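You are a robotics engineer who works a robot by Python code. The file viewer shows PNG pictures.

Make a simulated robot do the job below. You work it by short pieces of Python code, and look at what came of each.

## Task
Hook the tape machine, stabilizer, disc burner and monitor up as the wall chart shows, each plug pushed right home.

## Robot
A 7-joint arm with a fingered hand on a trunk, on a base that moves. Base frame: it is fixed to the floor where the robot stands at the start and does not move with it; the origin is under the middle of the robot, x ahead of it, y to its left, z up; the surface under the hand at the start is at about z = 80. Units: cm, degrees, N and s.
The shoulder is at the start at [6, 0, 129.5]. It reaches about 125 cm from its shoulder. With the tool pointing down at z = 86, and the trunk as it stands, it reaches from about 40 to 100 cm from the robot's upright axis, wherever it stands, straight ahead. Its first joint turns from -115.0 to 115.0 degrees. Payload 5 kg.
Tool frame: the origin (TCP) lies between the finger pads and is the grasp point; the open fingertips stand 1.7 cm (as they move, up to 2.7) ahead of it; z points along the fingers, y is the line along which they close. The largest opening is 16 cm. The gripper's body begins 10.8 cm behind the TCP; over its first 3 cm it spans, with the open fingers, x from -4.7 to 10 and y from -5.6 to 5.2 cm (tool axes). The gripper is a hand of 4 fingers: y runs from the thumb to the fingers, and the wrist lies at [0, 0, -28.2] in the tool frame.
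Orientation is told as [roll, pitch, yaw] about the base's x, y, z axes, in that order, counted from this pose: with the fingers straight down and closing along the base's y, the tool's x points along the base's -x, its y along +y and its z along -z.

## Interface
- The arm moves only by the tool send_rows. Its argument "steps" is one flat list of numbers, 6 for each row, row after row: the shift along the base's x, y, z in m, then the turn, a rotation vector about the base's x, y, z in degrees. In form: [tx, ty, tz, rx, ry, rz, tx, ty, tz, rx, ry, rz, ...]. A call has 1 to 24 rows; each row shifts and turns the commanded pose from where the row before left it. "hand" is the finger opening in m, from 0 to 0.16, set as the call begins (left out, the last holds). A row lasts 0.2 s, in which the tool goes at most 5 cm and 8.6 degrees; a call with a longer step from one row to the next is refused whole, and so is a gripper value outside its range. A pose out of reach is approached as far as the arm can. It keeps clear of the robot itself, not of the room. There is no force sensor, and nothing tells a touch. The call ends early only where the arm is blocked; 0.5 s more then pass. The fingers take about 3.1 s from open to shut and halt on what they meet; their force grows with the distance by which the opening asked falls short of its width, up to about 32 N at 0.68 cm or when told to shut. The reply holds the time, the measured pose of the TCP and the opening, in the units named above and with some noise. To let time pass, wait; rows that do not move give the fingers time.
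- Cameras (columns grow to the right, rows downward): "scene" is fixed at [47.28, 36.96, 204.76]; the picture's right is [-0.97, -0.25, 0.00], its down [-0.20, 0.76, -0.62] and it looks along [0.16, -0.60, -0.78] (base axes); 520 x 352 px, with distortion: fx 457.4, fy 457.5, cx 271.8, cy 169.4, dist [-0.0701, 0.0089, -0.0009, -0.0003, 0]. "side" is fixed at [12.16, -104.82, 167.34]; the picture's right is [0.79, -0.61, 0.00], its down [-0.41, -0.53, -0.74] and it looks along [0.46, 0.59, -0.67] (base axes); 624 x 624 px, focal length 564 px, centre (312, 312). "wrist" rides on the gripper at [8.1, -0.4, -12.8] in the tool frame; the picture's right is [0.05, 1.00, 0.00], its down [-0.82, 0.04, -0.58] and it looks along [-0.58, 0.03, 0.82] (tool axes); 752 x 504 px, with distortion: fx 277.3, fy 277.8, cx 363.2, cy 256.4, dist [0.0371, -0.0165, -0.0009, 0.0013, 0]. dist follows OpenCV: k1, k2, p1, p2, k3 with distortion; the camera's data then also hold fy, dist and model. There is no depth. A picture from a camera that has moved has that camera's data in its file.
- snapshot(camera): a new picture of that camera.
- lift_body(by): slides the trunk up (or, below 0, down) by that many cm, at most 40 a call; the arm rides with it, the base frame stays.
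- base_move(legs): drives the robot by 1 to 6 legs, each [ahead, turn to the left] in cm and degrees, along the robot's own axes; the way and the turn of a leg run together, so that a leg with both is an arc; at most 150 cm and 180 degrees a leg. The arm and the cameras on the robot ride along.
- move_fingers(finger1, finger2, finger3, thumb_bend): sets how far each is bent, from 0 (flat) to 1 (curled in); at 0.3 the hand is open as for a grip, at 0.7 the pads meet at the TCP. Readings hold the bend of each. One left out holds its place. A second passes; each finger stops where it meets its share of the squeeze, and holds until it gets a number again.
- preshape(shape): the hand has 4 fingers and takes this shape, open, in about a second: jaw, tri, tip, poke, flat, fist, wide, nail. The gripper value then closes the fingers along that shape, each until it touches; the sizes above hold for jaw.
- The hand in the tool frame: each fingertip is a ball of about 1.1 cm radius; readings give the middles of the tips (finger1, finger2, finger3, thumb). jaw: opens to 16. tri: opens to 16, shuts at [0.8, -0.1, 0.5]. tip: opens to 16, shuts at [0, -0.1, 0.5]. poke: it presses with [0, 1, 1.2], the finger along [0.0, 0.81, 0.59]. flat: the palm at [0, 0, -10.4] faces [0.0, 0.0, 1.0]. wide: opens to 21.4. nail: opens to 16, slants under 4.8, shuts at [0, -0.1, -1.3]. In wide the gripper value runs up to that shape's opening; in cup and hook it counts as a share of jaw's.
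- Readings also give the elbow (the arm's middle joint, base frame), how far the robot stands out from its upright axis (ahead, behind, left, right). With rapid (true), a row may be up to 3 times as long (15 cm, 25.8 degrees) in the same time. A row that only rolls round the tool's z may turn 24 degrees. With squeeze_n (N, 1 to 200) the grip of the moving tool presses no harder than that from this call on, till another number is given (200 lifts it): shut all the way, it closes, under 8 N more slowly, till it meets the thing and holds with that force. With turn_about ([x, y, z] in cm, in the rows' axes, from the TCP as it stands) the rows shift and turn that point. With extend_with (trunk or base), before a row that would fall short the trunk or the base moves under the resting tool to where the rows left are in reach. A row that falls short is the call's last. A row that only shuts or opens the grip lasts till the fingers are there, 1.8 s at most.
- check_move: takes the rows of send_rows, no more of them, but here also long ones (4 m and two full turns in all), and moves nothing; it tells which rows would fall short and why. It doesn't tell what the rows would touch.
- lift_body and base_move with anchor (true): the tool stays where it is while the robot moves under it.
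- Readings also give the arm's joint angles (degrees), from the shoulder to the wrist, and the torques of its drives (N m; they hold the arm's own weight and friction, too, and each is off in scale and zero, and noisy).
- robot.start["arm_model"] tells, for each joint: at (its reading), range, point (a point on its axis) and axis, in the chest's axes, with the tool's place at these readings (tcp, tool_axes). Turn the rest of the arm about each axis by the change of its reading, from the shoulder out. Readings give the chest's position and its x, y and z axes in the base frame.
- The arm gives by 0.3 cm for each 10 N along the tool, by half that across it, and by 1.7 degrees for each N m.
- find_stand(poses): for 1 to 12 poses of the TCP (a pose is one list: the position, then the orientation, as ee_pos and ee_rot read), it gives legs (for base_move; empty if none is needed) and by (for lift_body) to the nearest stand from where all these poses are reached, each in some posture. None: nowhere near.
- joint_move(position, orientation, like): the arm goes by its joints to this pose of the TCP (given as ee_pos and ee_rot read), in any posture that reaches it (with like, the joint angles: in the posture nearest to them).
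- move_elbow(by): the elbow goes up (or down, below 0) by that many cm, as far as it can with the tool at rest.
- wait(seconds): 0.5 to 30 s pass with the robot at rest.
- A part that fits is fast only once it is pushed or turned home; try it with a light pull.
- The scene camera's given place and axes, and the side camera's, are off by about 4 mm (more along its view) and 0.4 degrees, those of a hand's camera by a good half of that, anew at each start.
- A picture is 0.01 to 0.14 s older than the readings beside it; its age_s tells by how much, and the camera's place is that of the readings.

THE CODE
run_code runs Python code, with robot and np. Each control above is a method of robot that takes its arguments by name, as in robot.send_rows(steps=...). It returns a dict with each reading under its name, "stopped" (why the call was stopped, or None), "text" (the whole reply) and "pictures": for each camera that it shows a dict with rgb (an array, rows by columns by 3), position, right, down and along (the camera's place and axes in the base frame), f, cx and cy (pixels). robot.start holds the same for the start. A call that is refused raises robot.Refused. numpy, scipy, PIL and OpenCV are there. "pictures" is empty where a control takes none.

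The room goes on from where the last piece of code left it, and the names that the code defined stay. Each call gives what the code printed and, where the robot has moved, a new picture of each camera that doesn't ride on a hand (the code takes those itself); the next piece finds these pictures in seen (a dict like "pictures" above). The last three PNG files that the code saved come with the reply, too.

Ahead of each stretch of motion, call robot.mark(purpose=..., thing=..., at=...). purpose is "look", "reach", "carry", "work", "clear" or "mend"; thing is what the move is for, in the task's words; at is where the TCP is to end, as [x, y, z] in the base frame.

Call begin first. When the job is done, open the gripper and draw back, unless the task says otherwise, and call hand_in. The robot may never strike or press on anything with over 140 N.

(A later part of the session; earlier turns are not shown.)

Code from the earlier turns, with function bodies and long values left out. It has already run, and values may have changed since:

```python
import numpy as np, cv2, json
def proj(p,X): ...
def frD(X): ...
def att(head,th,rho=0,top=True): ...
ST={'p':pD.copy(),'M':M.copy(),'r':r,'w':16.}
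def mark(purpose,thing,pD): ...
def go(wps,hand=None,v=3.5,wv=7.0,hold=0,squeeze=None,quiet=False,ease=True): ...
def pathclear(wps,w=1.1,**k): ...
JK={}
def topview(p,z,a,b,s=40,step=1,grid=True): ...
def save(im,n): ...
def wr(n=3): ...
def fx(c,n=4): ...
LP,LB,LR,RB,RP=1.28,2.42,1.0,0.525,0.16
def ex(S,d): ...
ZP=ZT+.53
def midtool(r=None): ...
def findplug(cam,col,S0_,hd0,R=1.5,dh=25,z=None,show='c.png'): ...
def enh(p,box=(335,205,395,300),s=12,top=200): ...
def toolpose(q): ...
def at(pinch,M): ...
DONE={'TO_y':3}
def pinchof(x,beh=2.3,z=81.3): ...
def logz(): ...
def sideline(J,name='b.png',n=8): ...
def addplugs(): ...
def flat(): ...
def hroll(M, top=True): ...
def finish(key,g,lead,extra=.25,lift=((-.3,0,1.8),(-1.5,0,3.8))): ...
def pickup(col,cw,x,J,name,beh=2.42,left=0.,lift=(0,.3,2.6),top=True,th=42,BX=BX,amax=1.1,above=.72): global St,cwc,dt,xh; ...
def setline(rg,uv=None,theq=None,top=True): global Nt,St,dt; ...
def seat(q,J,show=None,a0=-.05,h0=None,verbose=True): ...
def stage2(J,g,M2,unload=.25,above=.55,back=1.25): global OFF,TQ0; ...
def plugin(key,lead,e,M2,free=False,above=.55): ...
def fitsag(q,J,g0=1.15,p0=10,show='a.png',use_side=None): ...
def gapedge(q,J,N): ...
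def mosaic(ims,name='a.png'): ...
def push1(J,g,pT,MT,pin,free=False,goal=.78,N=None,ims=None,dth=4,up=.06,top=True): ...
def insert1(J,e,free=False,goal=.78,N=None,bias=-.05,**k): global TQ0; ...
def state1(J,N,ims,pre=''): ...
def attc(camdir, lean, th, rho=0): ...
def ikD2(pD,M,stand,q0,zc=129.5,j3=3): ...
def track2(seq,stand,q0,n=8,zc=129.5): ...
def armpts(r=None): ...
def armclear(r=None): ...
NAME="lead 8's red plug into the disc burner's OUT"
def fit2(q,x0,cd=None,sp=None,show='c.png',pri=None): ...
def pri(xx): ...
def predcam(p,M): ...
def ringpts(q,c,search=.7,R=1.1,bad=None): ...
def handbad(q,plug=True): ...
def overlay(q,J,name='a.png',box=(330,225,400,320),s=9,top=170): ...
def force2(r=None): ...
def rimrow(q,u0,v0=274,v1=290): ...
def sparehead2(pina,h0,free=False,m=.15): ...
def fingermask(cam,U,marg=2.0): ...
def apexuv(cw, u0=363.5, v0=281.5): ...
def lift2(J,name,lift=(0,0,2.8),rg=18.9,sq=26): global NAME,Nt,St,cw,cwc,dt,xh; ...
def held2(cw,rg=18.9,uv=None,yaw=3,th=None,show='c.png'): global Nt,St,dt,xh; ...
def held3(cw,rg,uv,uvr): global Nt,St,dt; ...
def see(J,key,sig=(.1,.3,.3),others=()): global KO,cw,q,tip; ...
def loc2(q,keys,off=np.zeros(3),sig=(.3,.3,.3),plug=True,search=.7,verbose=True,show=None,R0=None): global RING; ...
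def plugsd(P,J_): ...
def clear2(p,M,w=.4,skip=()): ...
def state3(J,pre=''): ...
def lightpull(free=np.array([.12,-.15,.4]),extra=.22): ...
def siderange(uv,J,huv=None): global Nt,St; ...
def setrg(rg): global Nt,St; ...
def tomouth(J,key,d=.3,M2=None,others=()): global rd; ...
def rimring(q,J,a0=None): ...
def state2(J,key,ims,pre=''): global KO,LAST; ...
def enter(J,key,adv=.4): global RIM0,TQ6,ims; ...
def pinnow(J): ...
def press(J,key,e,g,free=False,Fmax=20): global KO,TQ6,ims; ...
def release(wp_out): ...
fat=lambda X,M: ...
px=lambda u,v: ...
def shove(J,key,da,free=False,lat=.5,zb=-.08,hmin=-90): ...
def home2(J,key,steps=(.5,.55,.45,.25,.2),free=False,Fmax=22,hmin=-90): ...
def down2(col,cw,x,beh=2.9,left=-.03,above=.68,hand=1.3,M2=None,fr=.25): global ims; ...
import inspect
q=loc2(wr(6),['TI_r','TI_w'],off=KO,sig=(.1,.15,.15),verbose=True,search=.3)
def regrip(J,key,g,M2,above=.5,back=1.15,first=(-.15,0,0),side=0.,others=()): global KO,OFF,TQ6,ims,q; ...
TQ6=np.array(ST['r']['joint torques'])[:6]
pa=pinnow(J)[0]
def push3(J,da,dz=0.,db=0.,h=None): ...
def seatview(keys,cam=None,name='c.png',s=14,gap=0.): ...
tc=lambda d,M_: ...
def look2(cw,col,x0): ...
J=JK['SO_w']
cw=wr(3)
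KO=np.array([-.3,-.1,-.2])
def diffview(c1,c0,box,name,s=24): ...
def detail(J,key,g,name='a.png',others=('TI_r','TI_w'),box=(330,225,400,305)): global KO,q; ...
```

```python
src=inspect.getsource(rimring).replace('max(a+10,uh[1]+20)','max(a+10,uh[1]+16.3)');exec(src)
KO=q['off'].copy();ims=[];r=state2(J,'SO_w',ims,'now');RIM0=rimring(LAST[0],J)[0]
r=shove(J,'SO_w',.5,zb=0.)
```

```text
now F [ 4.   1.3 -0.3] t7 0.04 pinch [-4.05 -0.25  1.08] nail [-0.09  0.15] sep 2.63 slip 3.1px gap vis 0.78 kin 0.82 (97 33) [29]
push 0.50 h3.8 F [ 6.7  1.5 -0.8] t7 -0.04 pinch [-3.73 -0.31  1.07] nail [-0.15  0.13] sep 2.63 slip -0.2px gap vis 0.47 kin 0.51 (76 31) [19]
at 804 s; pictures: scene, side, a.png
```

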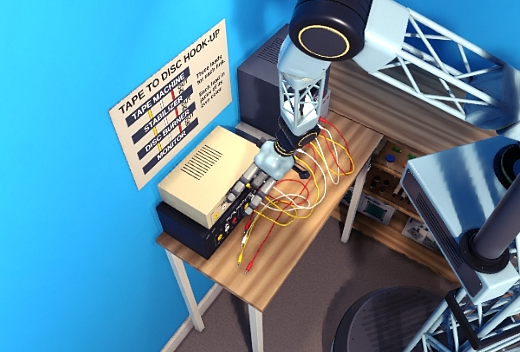

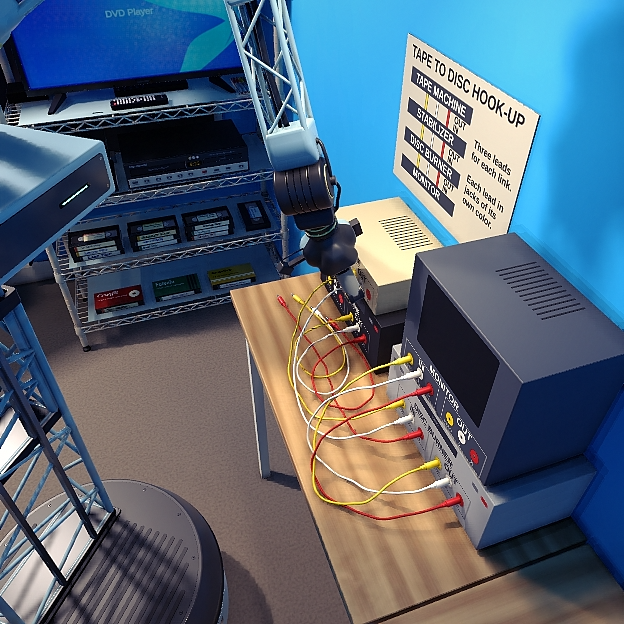

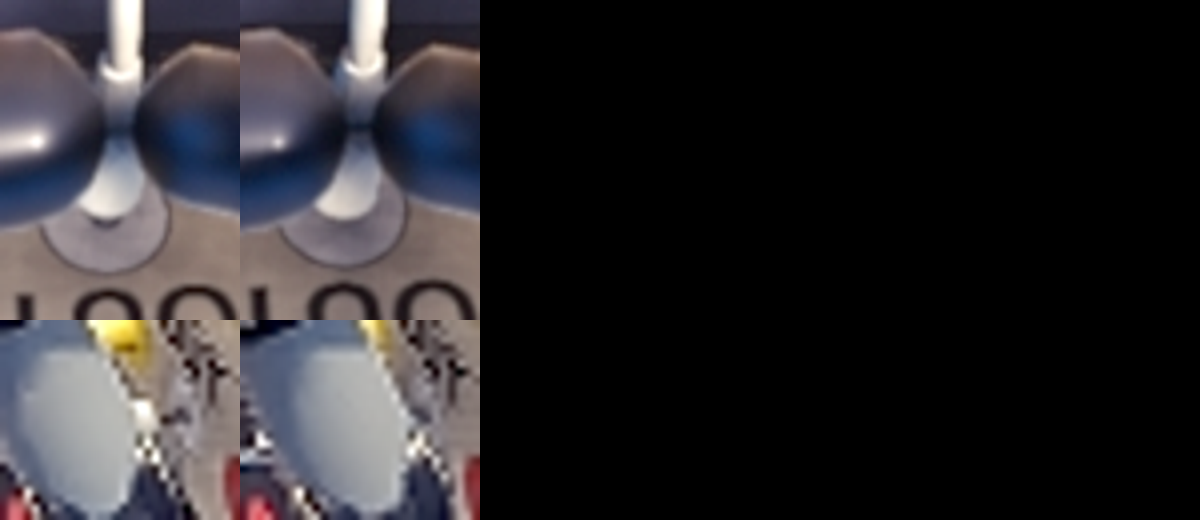

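```python
print(home2(J,'SO_w',steps=(.55,.4,.25,.2),Fmax=21))
```

```text
push 0.55 h5.5 F [ 6.7  1.  -1.1] t7 -0.07 pinch [-3.07 -0.52  1.21] nail [-0.31  0.25] sep 2.74 slip 4.3px gap vis 0.50 kin -0.12 (46 17) []
False
at 806 s; pictures: scene, side, a.png
```

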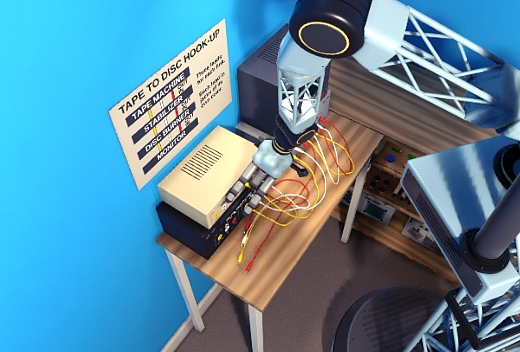

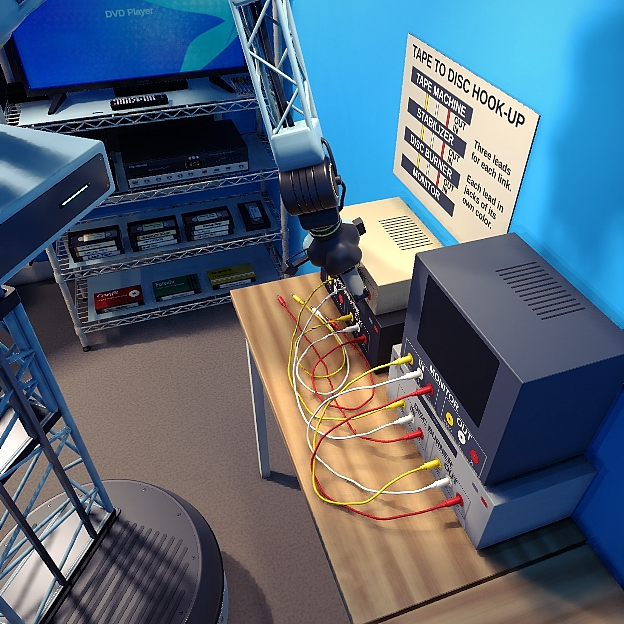

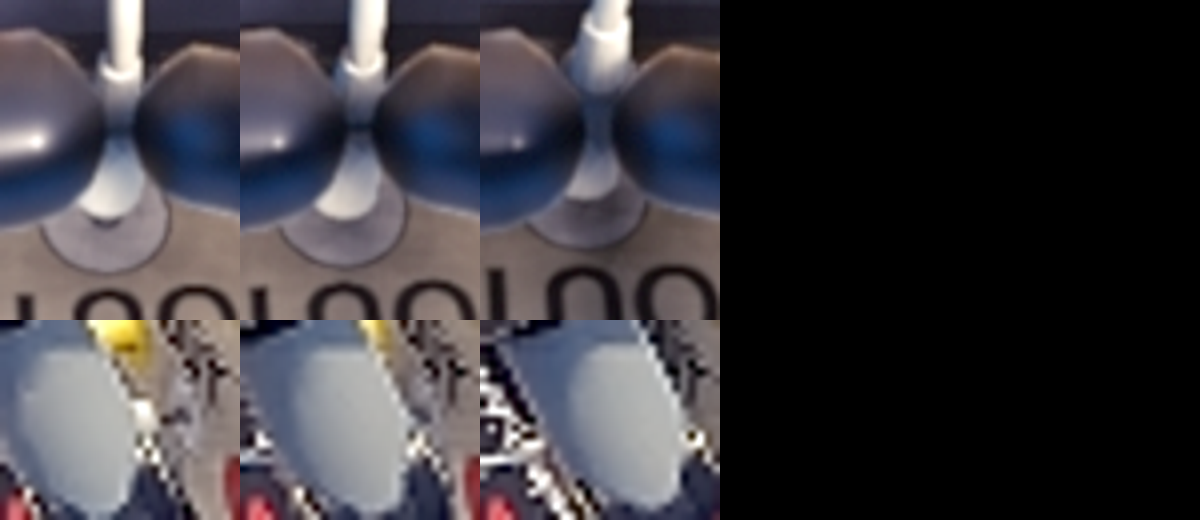

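```python
g=.6;KO=np.array([-.3,-.07,-.17])
e=regrip(J,'SO_w',g,att(2,40,4,False),first=(-.2,.15,.1),side=-.08,above=.38);print(e);print(clear2(*toolpose(q),w=1.15))
```

```text
rings [('SO_w', 29, 1.025, 98)] off [-0.3  -0.08 -0.26] rms 0.62
pinch [-4.03  0.06  0.47] want [-4.17 -0.08  0.38]
[-0.14 -0.14 -0.09]
[('f2/SO_y', 0.25), ('f3/stab', 1.12), ('thumb/stab', 2.69), ('f2/stab', 2.77)]
at 809 s; pictures: scene, side, a.png, b.png
```

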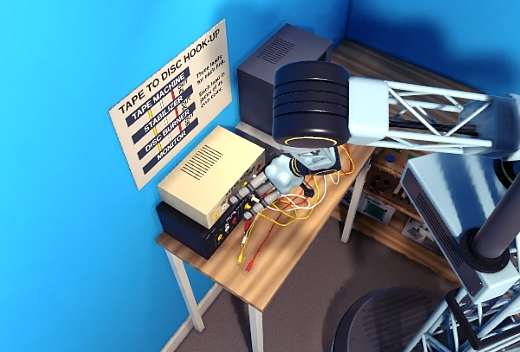

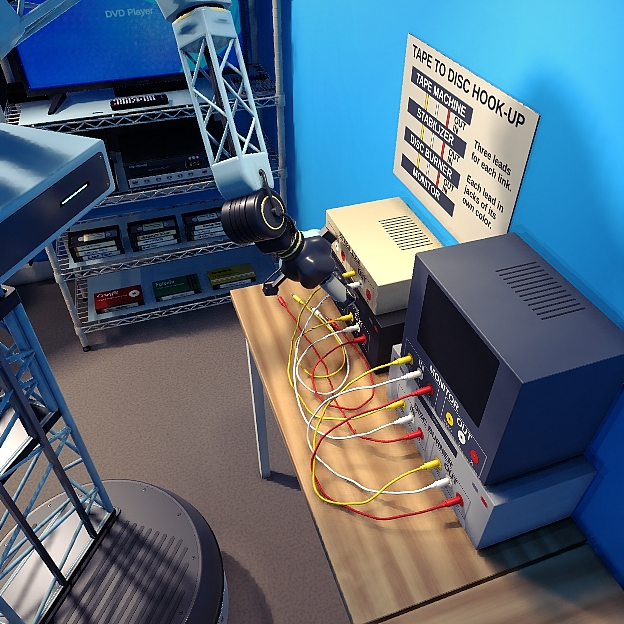

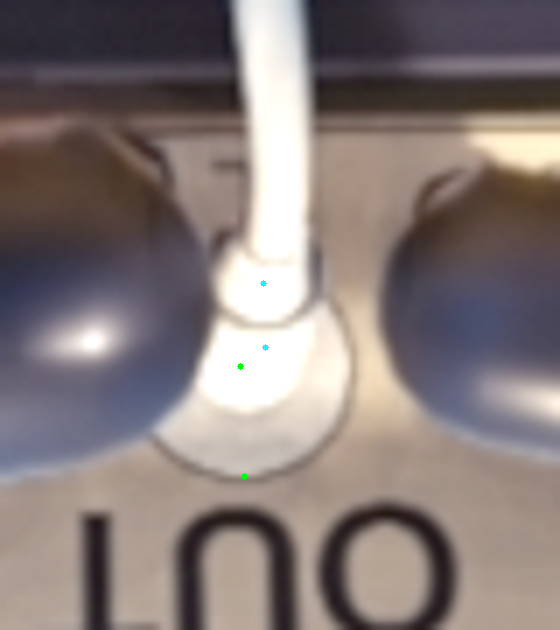

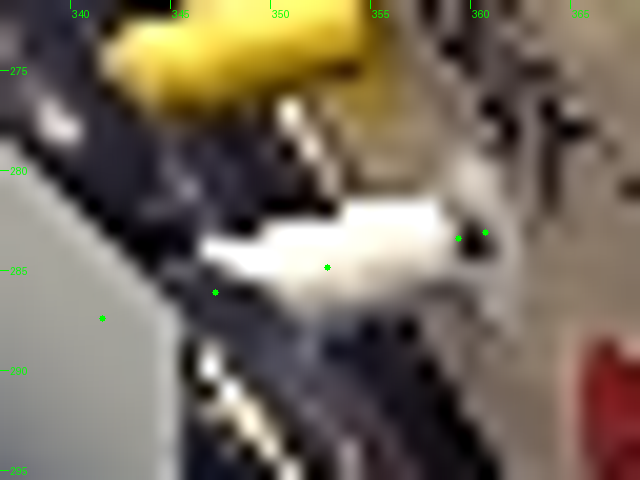

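```python
def grip3(J,e):
    global KO,ims,TQ6,pa
    KO=q['off'].copy();M=ST['M'];ims=[]
    if np.abs(e).max()>.08: go([(ST['p']+e,M)],v=.3,quiet=True)
    TQ6=np.array(ST['r']['joint torques'])[:6];pa=pinnow(J)[0]
    ST['r']=robot.send_rows(steps=[0.]*12,hand=0.,squeeze_n=25);ST['w']=0;flat();state3(J,'closed')
grip3(J,np.array([-.1,-.17,-.15]))
pin,F=push3(J,g+.55,dz=.1,db=.05,h=2.5);sideline(J,'c.png',10)
```

```text
bend [0.0, 0.74, 0.0, 0.85]
closed F [ 3.7  1.6 -0.3] t7 -0.21 pinch [-4.3  -0.2   0.37] sep 2.48
push 1.15 F [21.2  1.9 -1.4] t7 -0.10 pinch [-3.75 -0.29  0.4 ] sep 2.48
travel 0.43
at 814 s; pictures: scene, side, a.png, c.png
```

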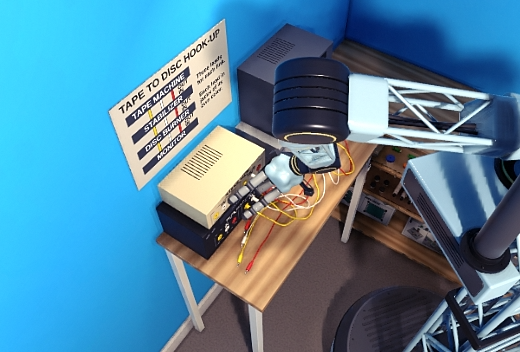

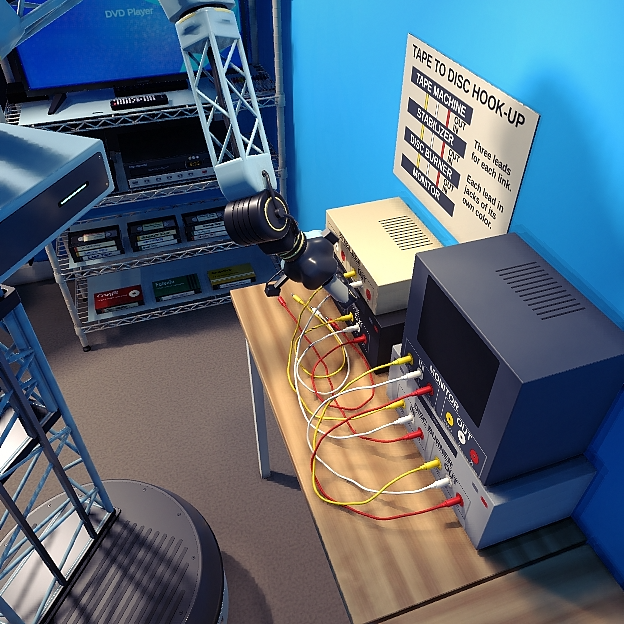

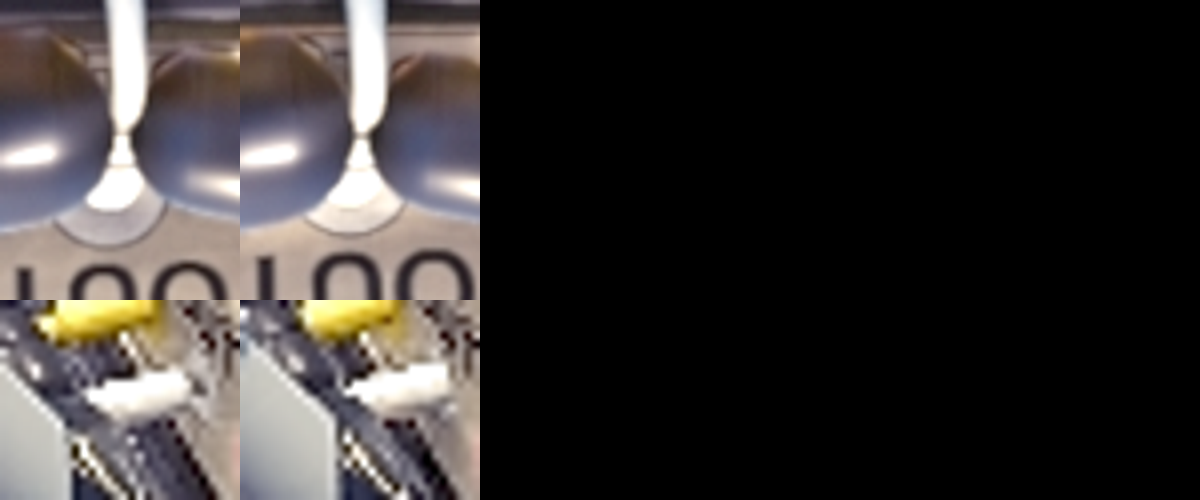

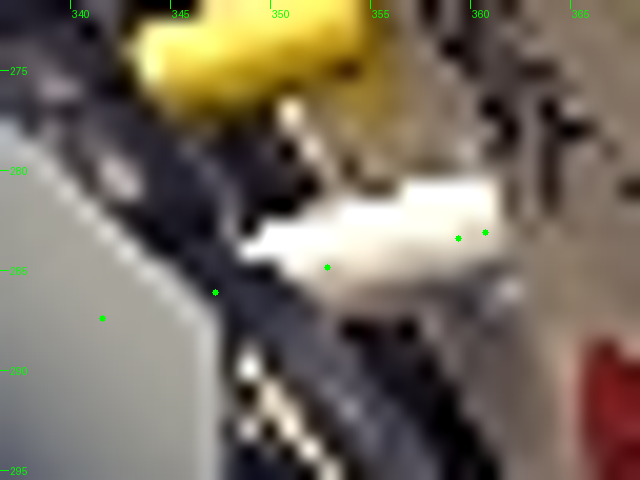

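```python
pin,F=push3(J,.28);sideline(J,'b.png',10)
lightpull(np.array([.12,-.12,.5]),.42)
pin,F=state3(J,'pull');sideline(J,'c.png',10)
```

```text
push 0.28 F [28.3  0.4 -1.6] t7 -0.04 pinch [-3.72 -0.28  0.34] sep 2.48
travel 0.47
pull F [-4.5  2.8  0.1] t7 -0.09 pinch [-3.79 -0.27  0.39] sep 2.43
at 816 s; pictures: scene, side, b.png, a.png, c.png
```

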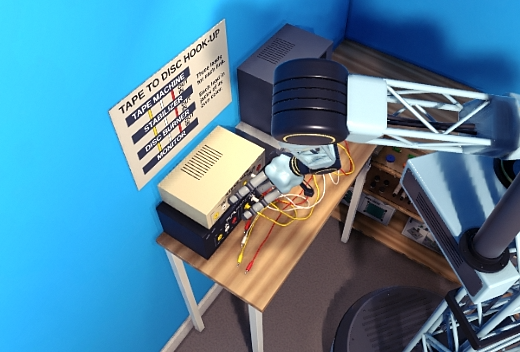

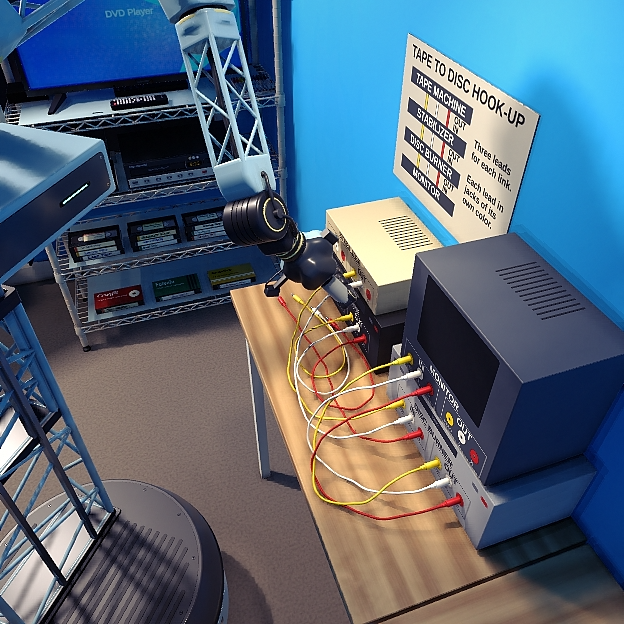

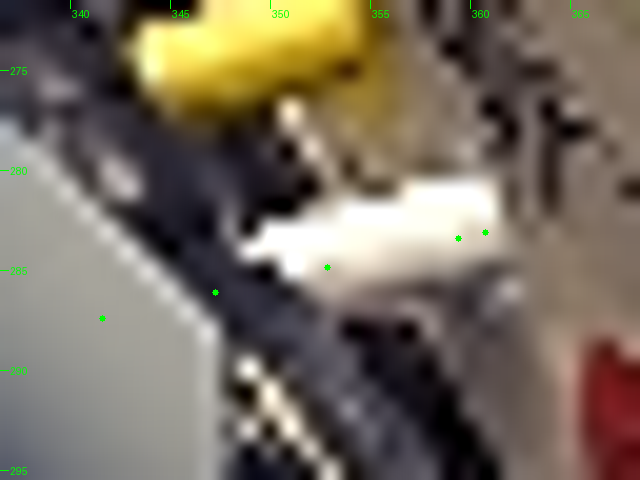

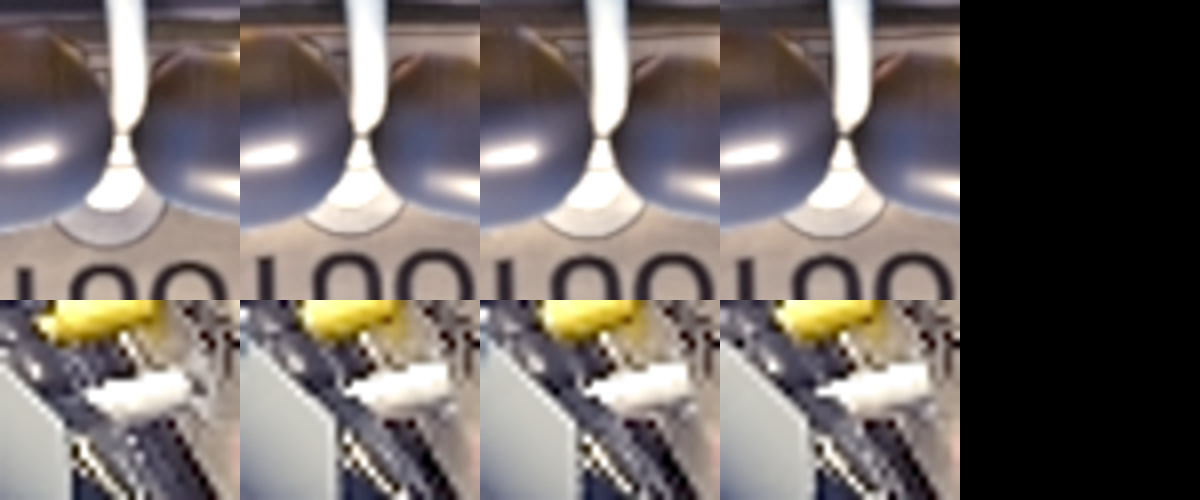

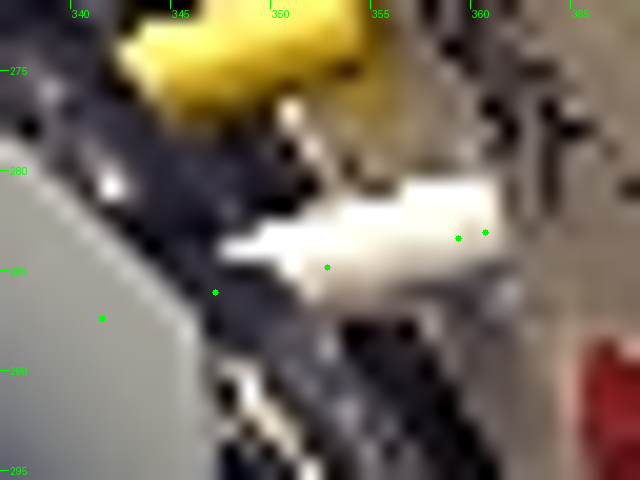

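```python
DONE['SO_w']=5;addplugs()
cs=fx('scene',8);cd=fx('side',8)
save(topview(cs,ZP,(-23,1),(12,40),s=32,step=2),'a.png')
x4=findplug(cs,'r',(-12.3,33.6),100,R=2,show=None);x3=findplug(cs,'y',(-8.6,33.0),108,show=None)
save(enh(cd,(265,255,400,445),5,240),'c.png')
```

```text
plug r [-12.08  33.29  80.61  98.4    0.  ] score 0.88 {'body': 0.27, 'rear': 0.5, 'apex': -1.31, 'rel': 0.54, 'pin': 0.05, 'front': 0.37}
plug y [ -8.28  32.51  80.61 105.82   0.  ] score 0.72 {'body': -0.32, 'rear': 1.22, 'apex': 0.21, 'rel': 0.04, 'pin': 0.24, 'front': 0.13}
at 816 s; pictures: a.png, c.png
```

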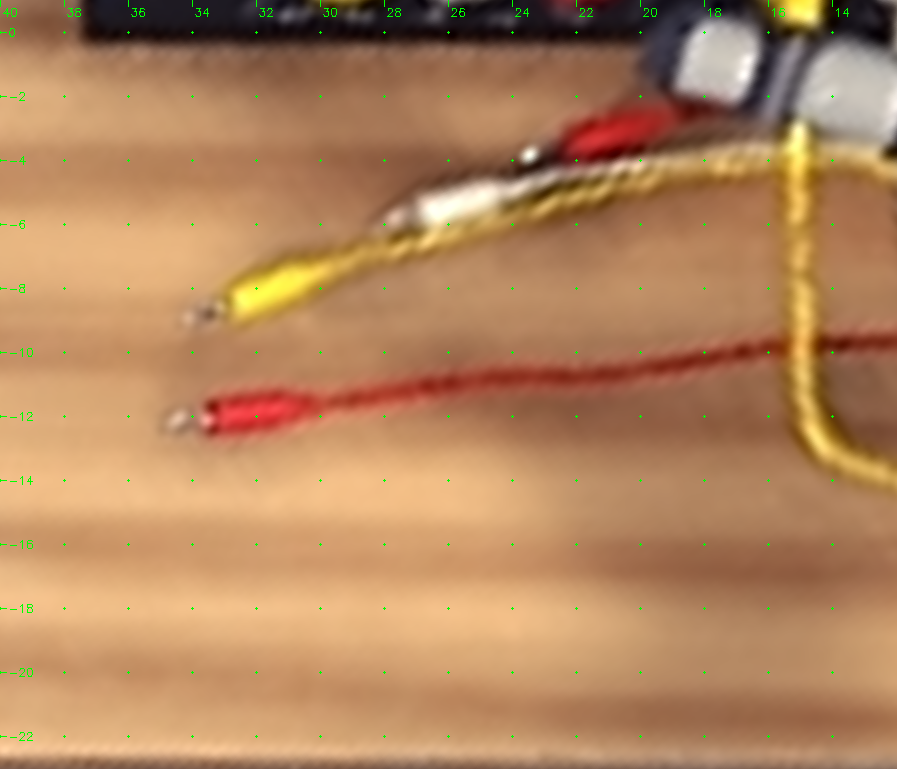

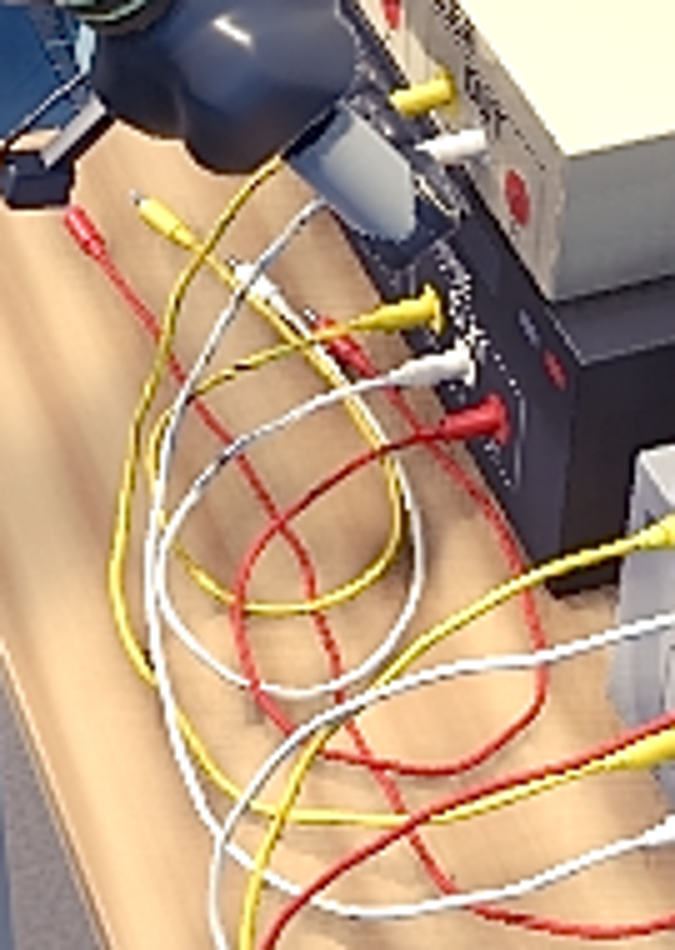

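```python
def release(wp_out,w=1.2,v=1.8):
    mark('clear',NAME.replace('into','in'),wp_out[-1][0])
    ST['r']=robot.send_rows(steps=[0.]*6,hand=w/100,squeeze_n=200);ST['w']=w
    go(wp_out,v=v,wv=5,quiet=True,ease=False)
OFF=np.array([.2,-.12,.45]);x4=np.array([-12.1,33.6,ZP,97,0])
p0=ST['p'].copy();M0=ST['M']
w1=[(p0+[-1.2,0,2.8],M0),at(np.array([-8,16.5,102.5]),att(12,34,2,False))]
P=pinchof(x4,2.85,81.45)+[0,0,1.3];M=att(97,22,0,False)
w2=[at(np.array([-11.5,26,102.5]),att(45,25,0,False)),at(np.array([-13,34,97.]),att(78,22,0,False)),at(np.array([-12.6,34.5,89.]),att(93,22,0,False)),at(P+[-.15,1.2,1.0],M),at(P,M)]
print(pathclear(w1+w2,v=2.2,wv=5))
release(w1)
mark('reach',"lead 4's red plug",w2[-1][0]);go(w2,hand=1.4,v=2.3,wv=5.5,quiet=True);logz();armclear()
cw=wr(3);x=look2(cw,'r',x4);save(enh(cw,(230,120,500,330),3,200),'d.png');seatview(['SO_y','SO_w','TO_w'],name='a.png')
```

```text
(27, [('thumb/SO_w', 0.3), ('f2/SO_y', 0.6), ('f2/SO_w', 0.7), ('thumb/table', 0.9), ('f2/table', 0.9), ('f1/table', 1.1)])
err [ 0.15 -0.1   0.57] rot [ 0.17  0.3  -0.18] tq [-46.62  -0.82   0.42  -0.81] z f/t 82.92 82.99 tips [ 0.01  1.8  -1.3 ] [ 0.01 -1.86 -1.4 ] w 1.43
elbow [-27.18  35.93 148.08] wrist [-10.64  20.67 107.82] j6 pt [-10.69  20.71 107.92] j5 pt [-19.67  33.05 135.28] {'mon': 21.2, 'stab': 5.2, 'wall': 29.7}
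plug r [-11.82  33.35  80.61  94.43   0.  ] score 0.76 {'body': -0.31, 'rear': 0.19, 'rel': -0.17, 'pin': 0.19, 'front': 0.65}
   [-11.82  33.35  80.61  94.43   0.  ] 413
   [-11.82  33.33  80.61  94.48   0.  ] 412
   [-11.79  32.6   80.61  96.1    0.  ] 314
   [-11.82  33.36  80.61  94.24   0.  ] 412
[-11.82  33.35  80.61  94.42   0.  ] {'body': -0.22, 'rear': 0.17, 'rel': -0.14, 'pin': 0.14, 'front': 0.54} rel [2.67 0.34 2.45]
at 823 s; pictures: scene, side, c.png, d.png, a.png
```

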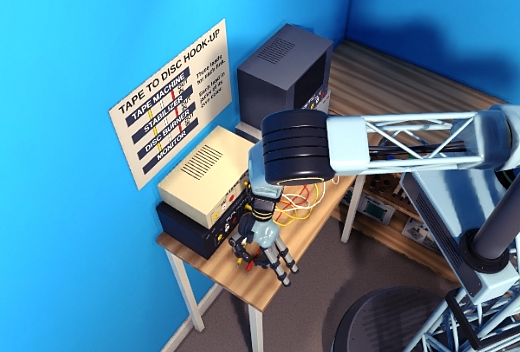

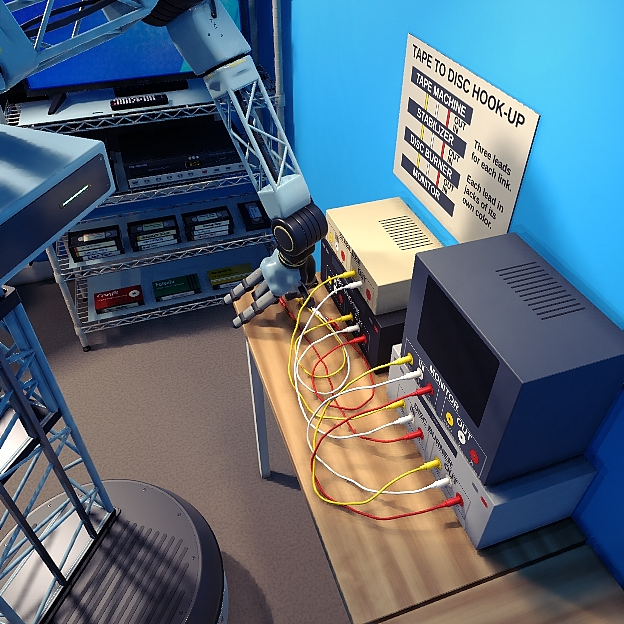

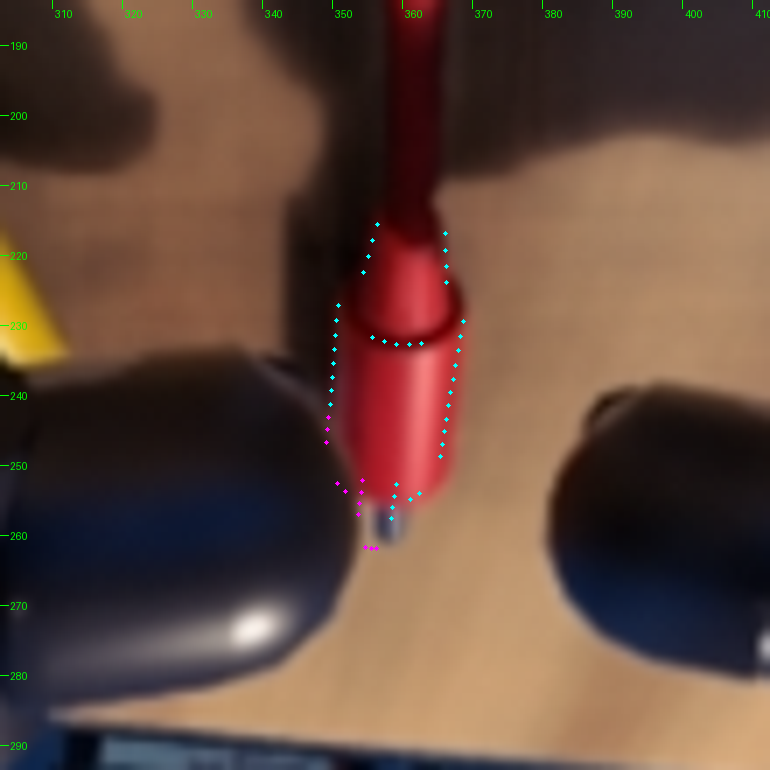

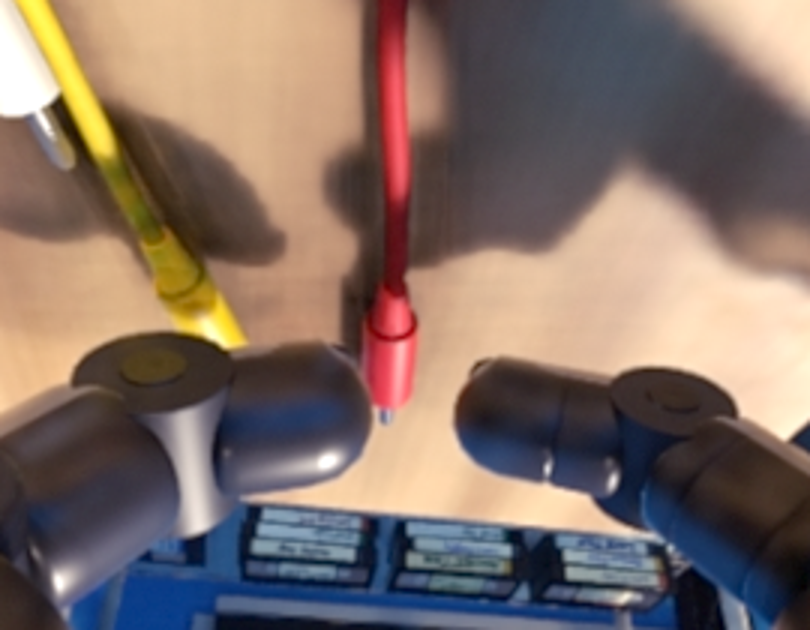

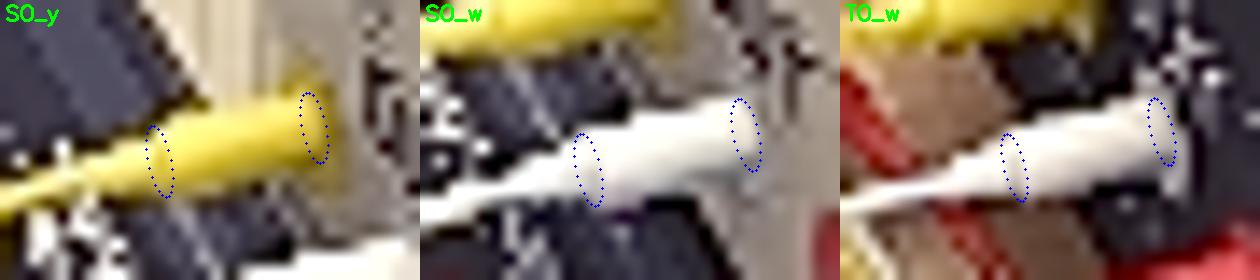

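```python
x[3]=96.5;x[0]-=.07
cw,x,ok=down2('r',cw,x,beh=2.92,above=.66,hand=1.35,M2=att(96.5,22,0,False));print(ok)
```

```text
err [0.2  0.05 1.09] rot [ 0.17 -0.63 -0.15] tq [-38.77   0.02   0.01   0.1 ] z f/t 81.62 81.92 tips [ 0.01  1.8  -1.3 ] [-0.02 -1.89 -1.57] w 1.49
[-11.89  33.37  80.61  96.56   0.  ] {'body': 0.2, 'rear': -0.07, 'apex': -0.67, 'rel': 0.24, 'pin': -0.03, 'front': 0.28} rel [ 2.71 -0.19  1.16] rim px [369.12 254.15]
False
at 825 s; pictures: scene, side, c.png, d.png
```

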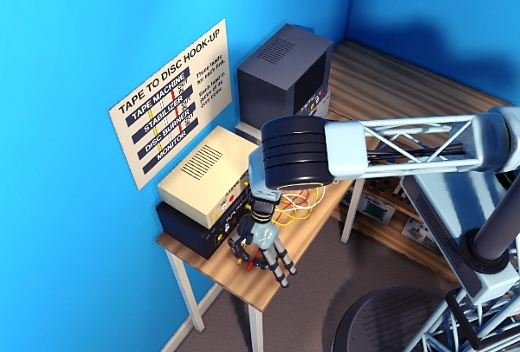

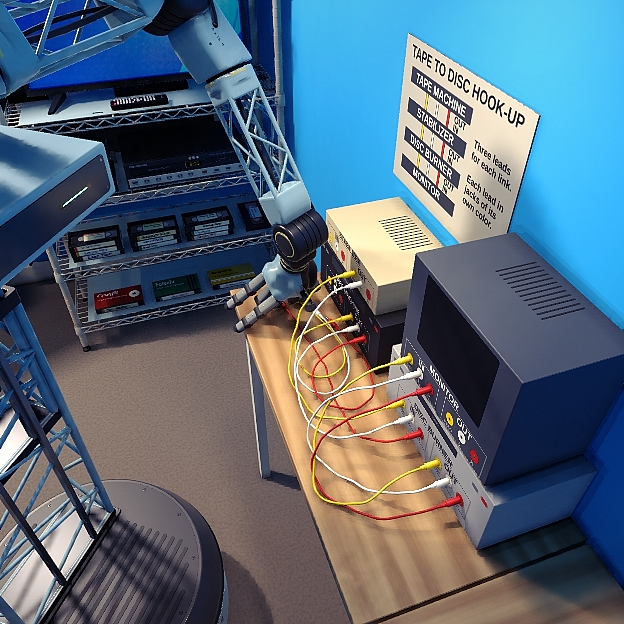

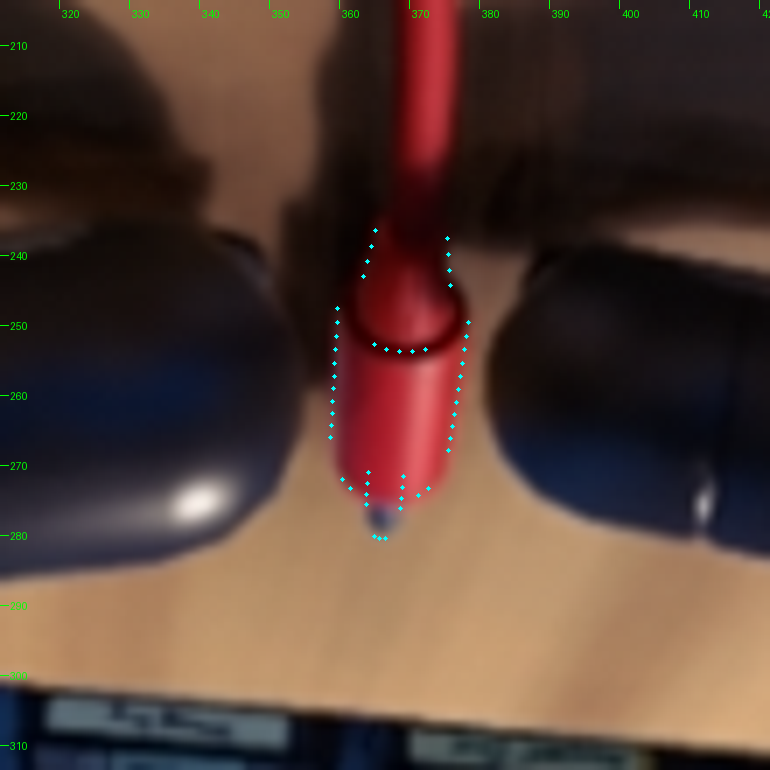

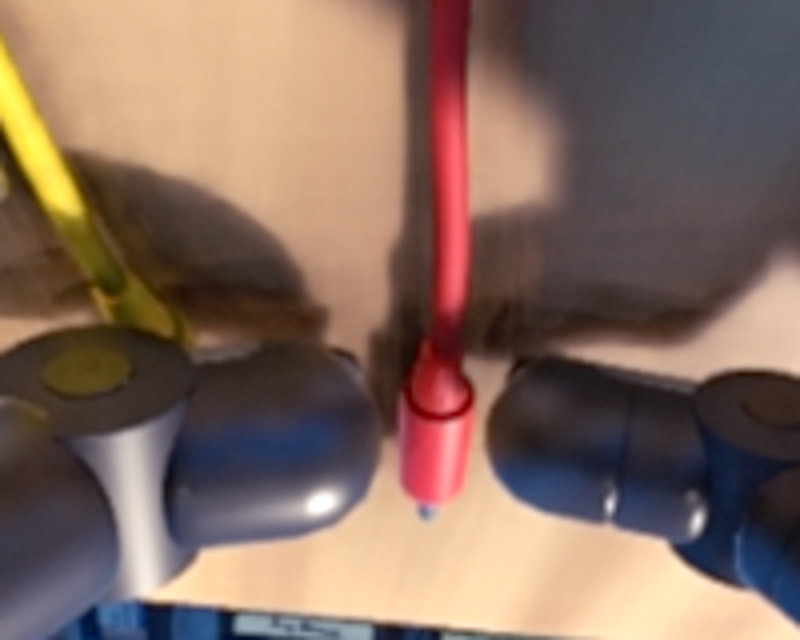

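```python
M=ST['M'];p0=ST['p'].copy();m=midtool();P0=p0+M@m
M2=att(104,22,0,False);tc=lambda d,M_:(P0+d-M_@m,M_);Mh=att(100,22,0,False)
mark('reach',"lead 4's red plug",p0+[-2.2,0,.7])
go([tc([0,.1,.68],M),tc([-.7,.3,.7],M),tc([-1.7,.15,.68],Mh),tc([-2.7,-.05,.66],M2),tc([-2.25,-.1,.68],M2)],v=.55,wv=3,quiet=True);logz()
cw=wr(3);save(enh(cw,(230,120,500,330),3,200),'d.png');x=look2(cw,'r',x+[-2,-.3,0,7,0])
```

```text
err [ 0.16 -0.29  0.45] rot [ 0.15  0.23 -0.11] tq [-44.9   -1.15   0.24  -0.87] z f/t 81.69 81.79 tips [ 0.01  1.8  -1.3 ] [ 0.04 -1.98 -1.44] w 1.55
plug r [-14.13  32.79  80.61 106.79   0.  ] score 0.66 {'body': 0.03, 'rear': -0.03, 'apex': -0.81, 'rel': -0.06, 'pin': -0.38, 'front': 0.2}
   [-14.1   32.79  80.61 105.88   0.  ] 617
   [-14.1   32.78  80.61 105.91   0.  ] 617
   [-13.97  32.12  80.61 109.23   0.  ] 292
   [-14.11  32.8   80.61 106.38   0.  ] 674
[-14.11  32.79  80.61 106.36   0.  ] {'body': 0.08, 'rear': -0.03, 'apex': -0.82, 'rel': 0.0, 'pin': -0.85, 'front': 0.19} rel [2.45 0.39 1.13]
at 827 s; pictures: scene, side, d.png, c.png
```

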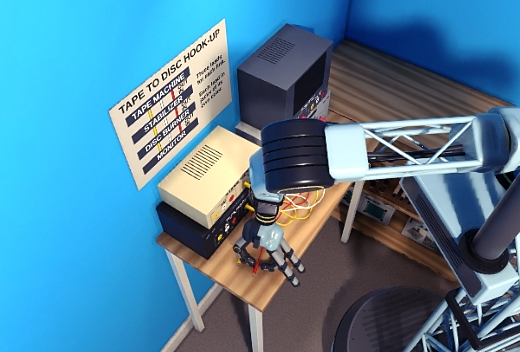

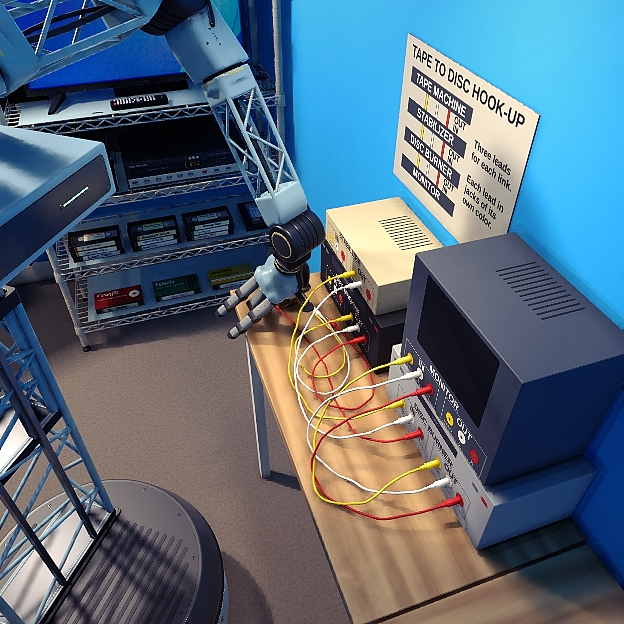

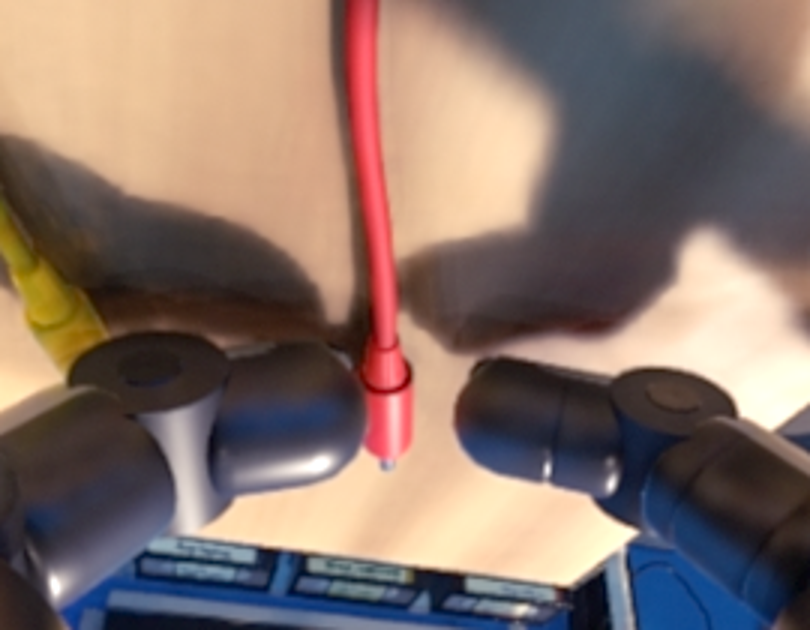

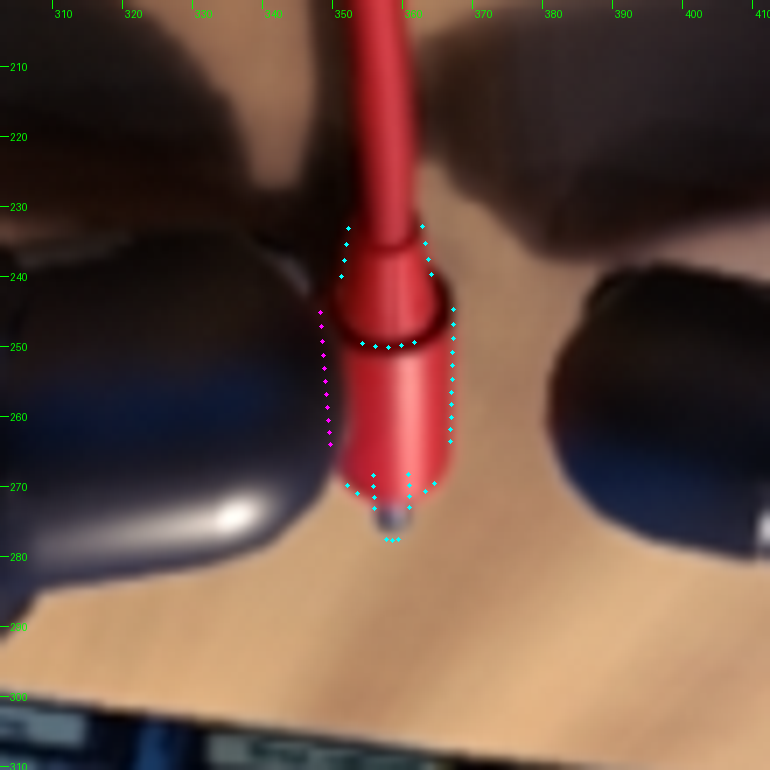

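```python
cw,x,ok=down2('r',cw,x,beh=2.88,left=.15,above=.64,hand=1.35,M2=att(106,22,0,False));print(ok)
```

```text
err [ 0.18 -0.13  0.5 ] rot [-0.05  0.18 -0.22] tq [-43.38   0.04  -0.14  -0.5 ] z f/t 81.25 81.35 tips [ 0.01  1.8  -1.3 ] [ 0.04 -1.98 -1.44] w 1.58
[-14.12  32.92  80.61 106.65   0.  ] {'body': -0.02, 'rear': -0.01, 'apex': -0.63, 'rel': 0.28, 'pin': -0.77, 'front': 0.23} rel [2.96 0.12 0.79] rim px [362.28 260.91]
True
at 828 s; pictures: scene, side, c.png, d.png
```

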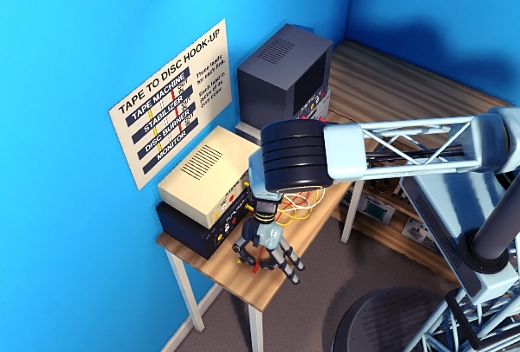

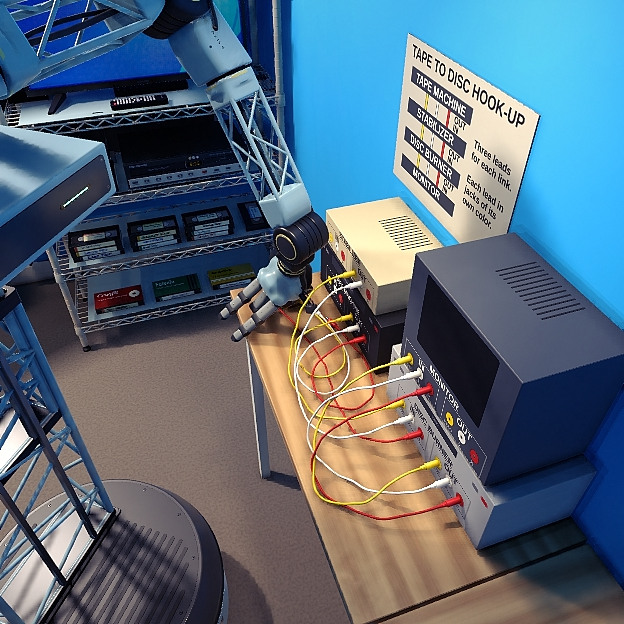

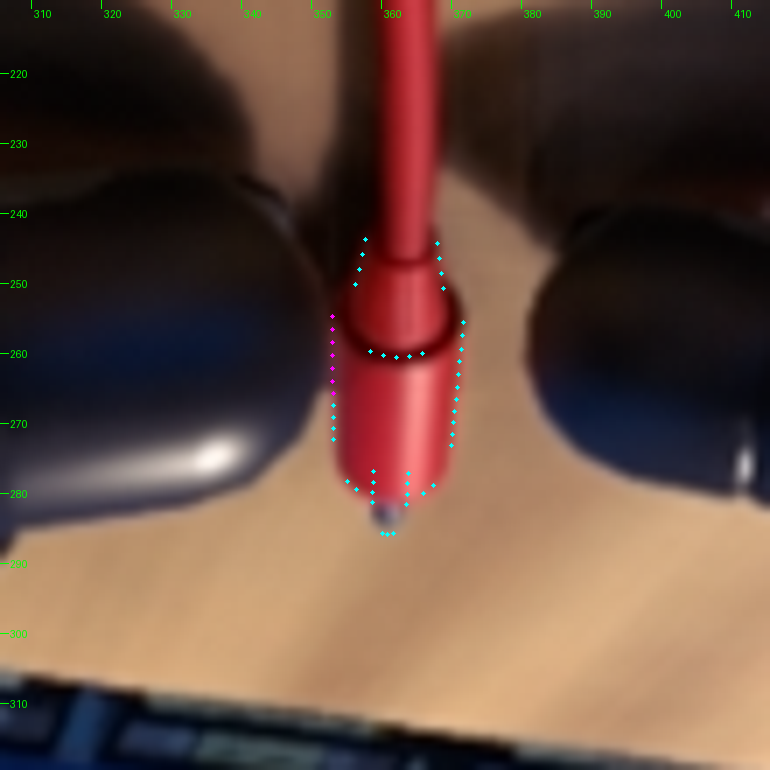

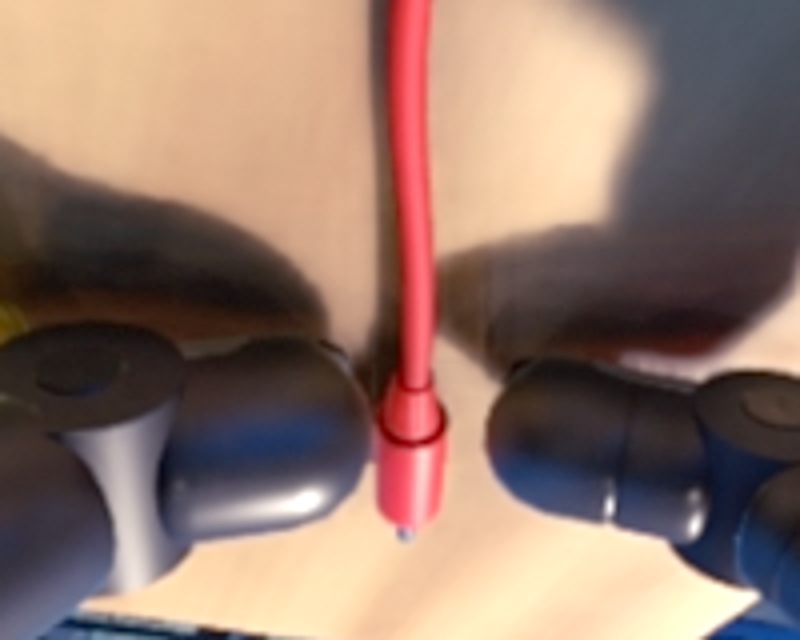

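```python
J=JK['SO_r'];lift2(J,"lead 4's red plug into the stabilizer's OUT jack",(-1.5,0,2.6),19.1)
```

```text
err [ 0.16 -0.14  0.51] rot [-0.05  0.18 -0.22] tq [-42.49  -0.05  -0.06  -0.46] z f/t 81.17 81.34 tips [ 0.    1.17 -1.2 ] [-0.03 -1.46 -1.38] w 0.55
bend [0.01, 0.74, 0.02, 0.86]
err [0.06 0.02 0.52] rot [ 0.05  0.21 -0.32] tq [-44.78  -0.79   0.26  -0.82] z f/t 83.7 83.99 tips [ 0.09  1.14 -1.16] [ 0.01 -1.56 -1.44] w 12.88
pin centre [361.7 282.5] contrast 69
held [-15.7   33.36  82.99 106.33  -1.  ] sd [0.01 0.03 0.02 0.44 0.5 ] {'body': 0.49, 'rear': 0.42, 'apex': -0.34, 'rel': -0.14, 'pin': -0.09, 'front': 0.65} 
 St [-2.67 -0.13  0.83] dt [-0.92  0.01  0.39] behind 3.34 above 0.90 theq 23.1 yaw 0.7
tip range 19.10 [[360.99 283.52]]
at 832 s; pictures: scene, side, d.png, c.png
```

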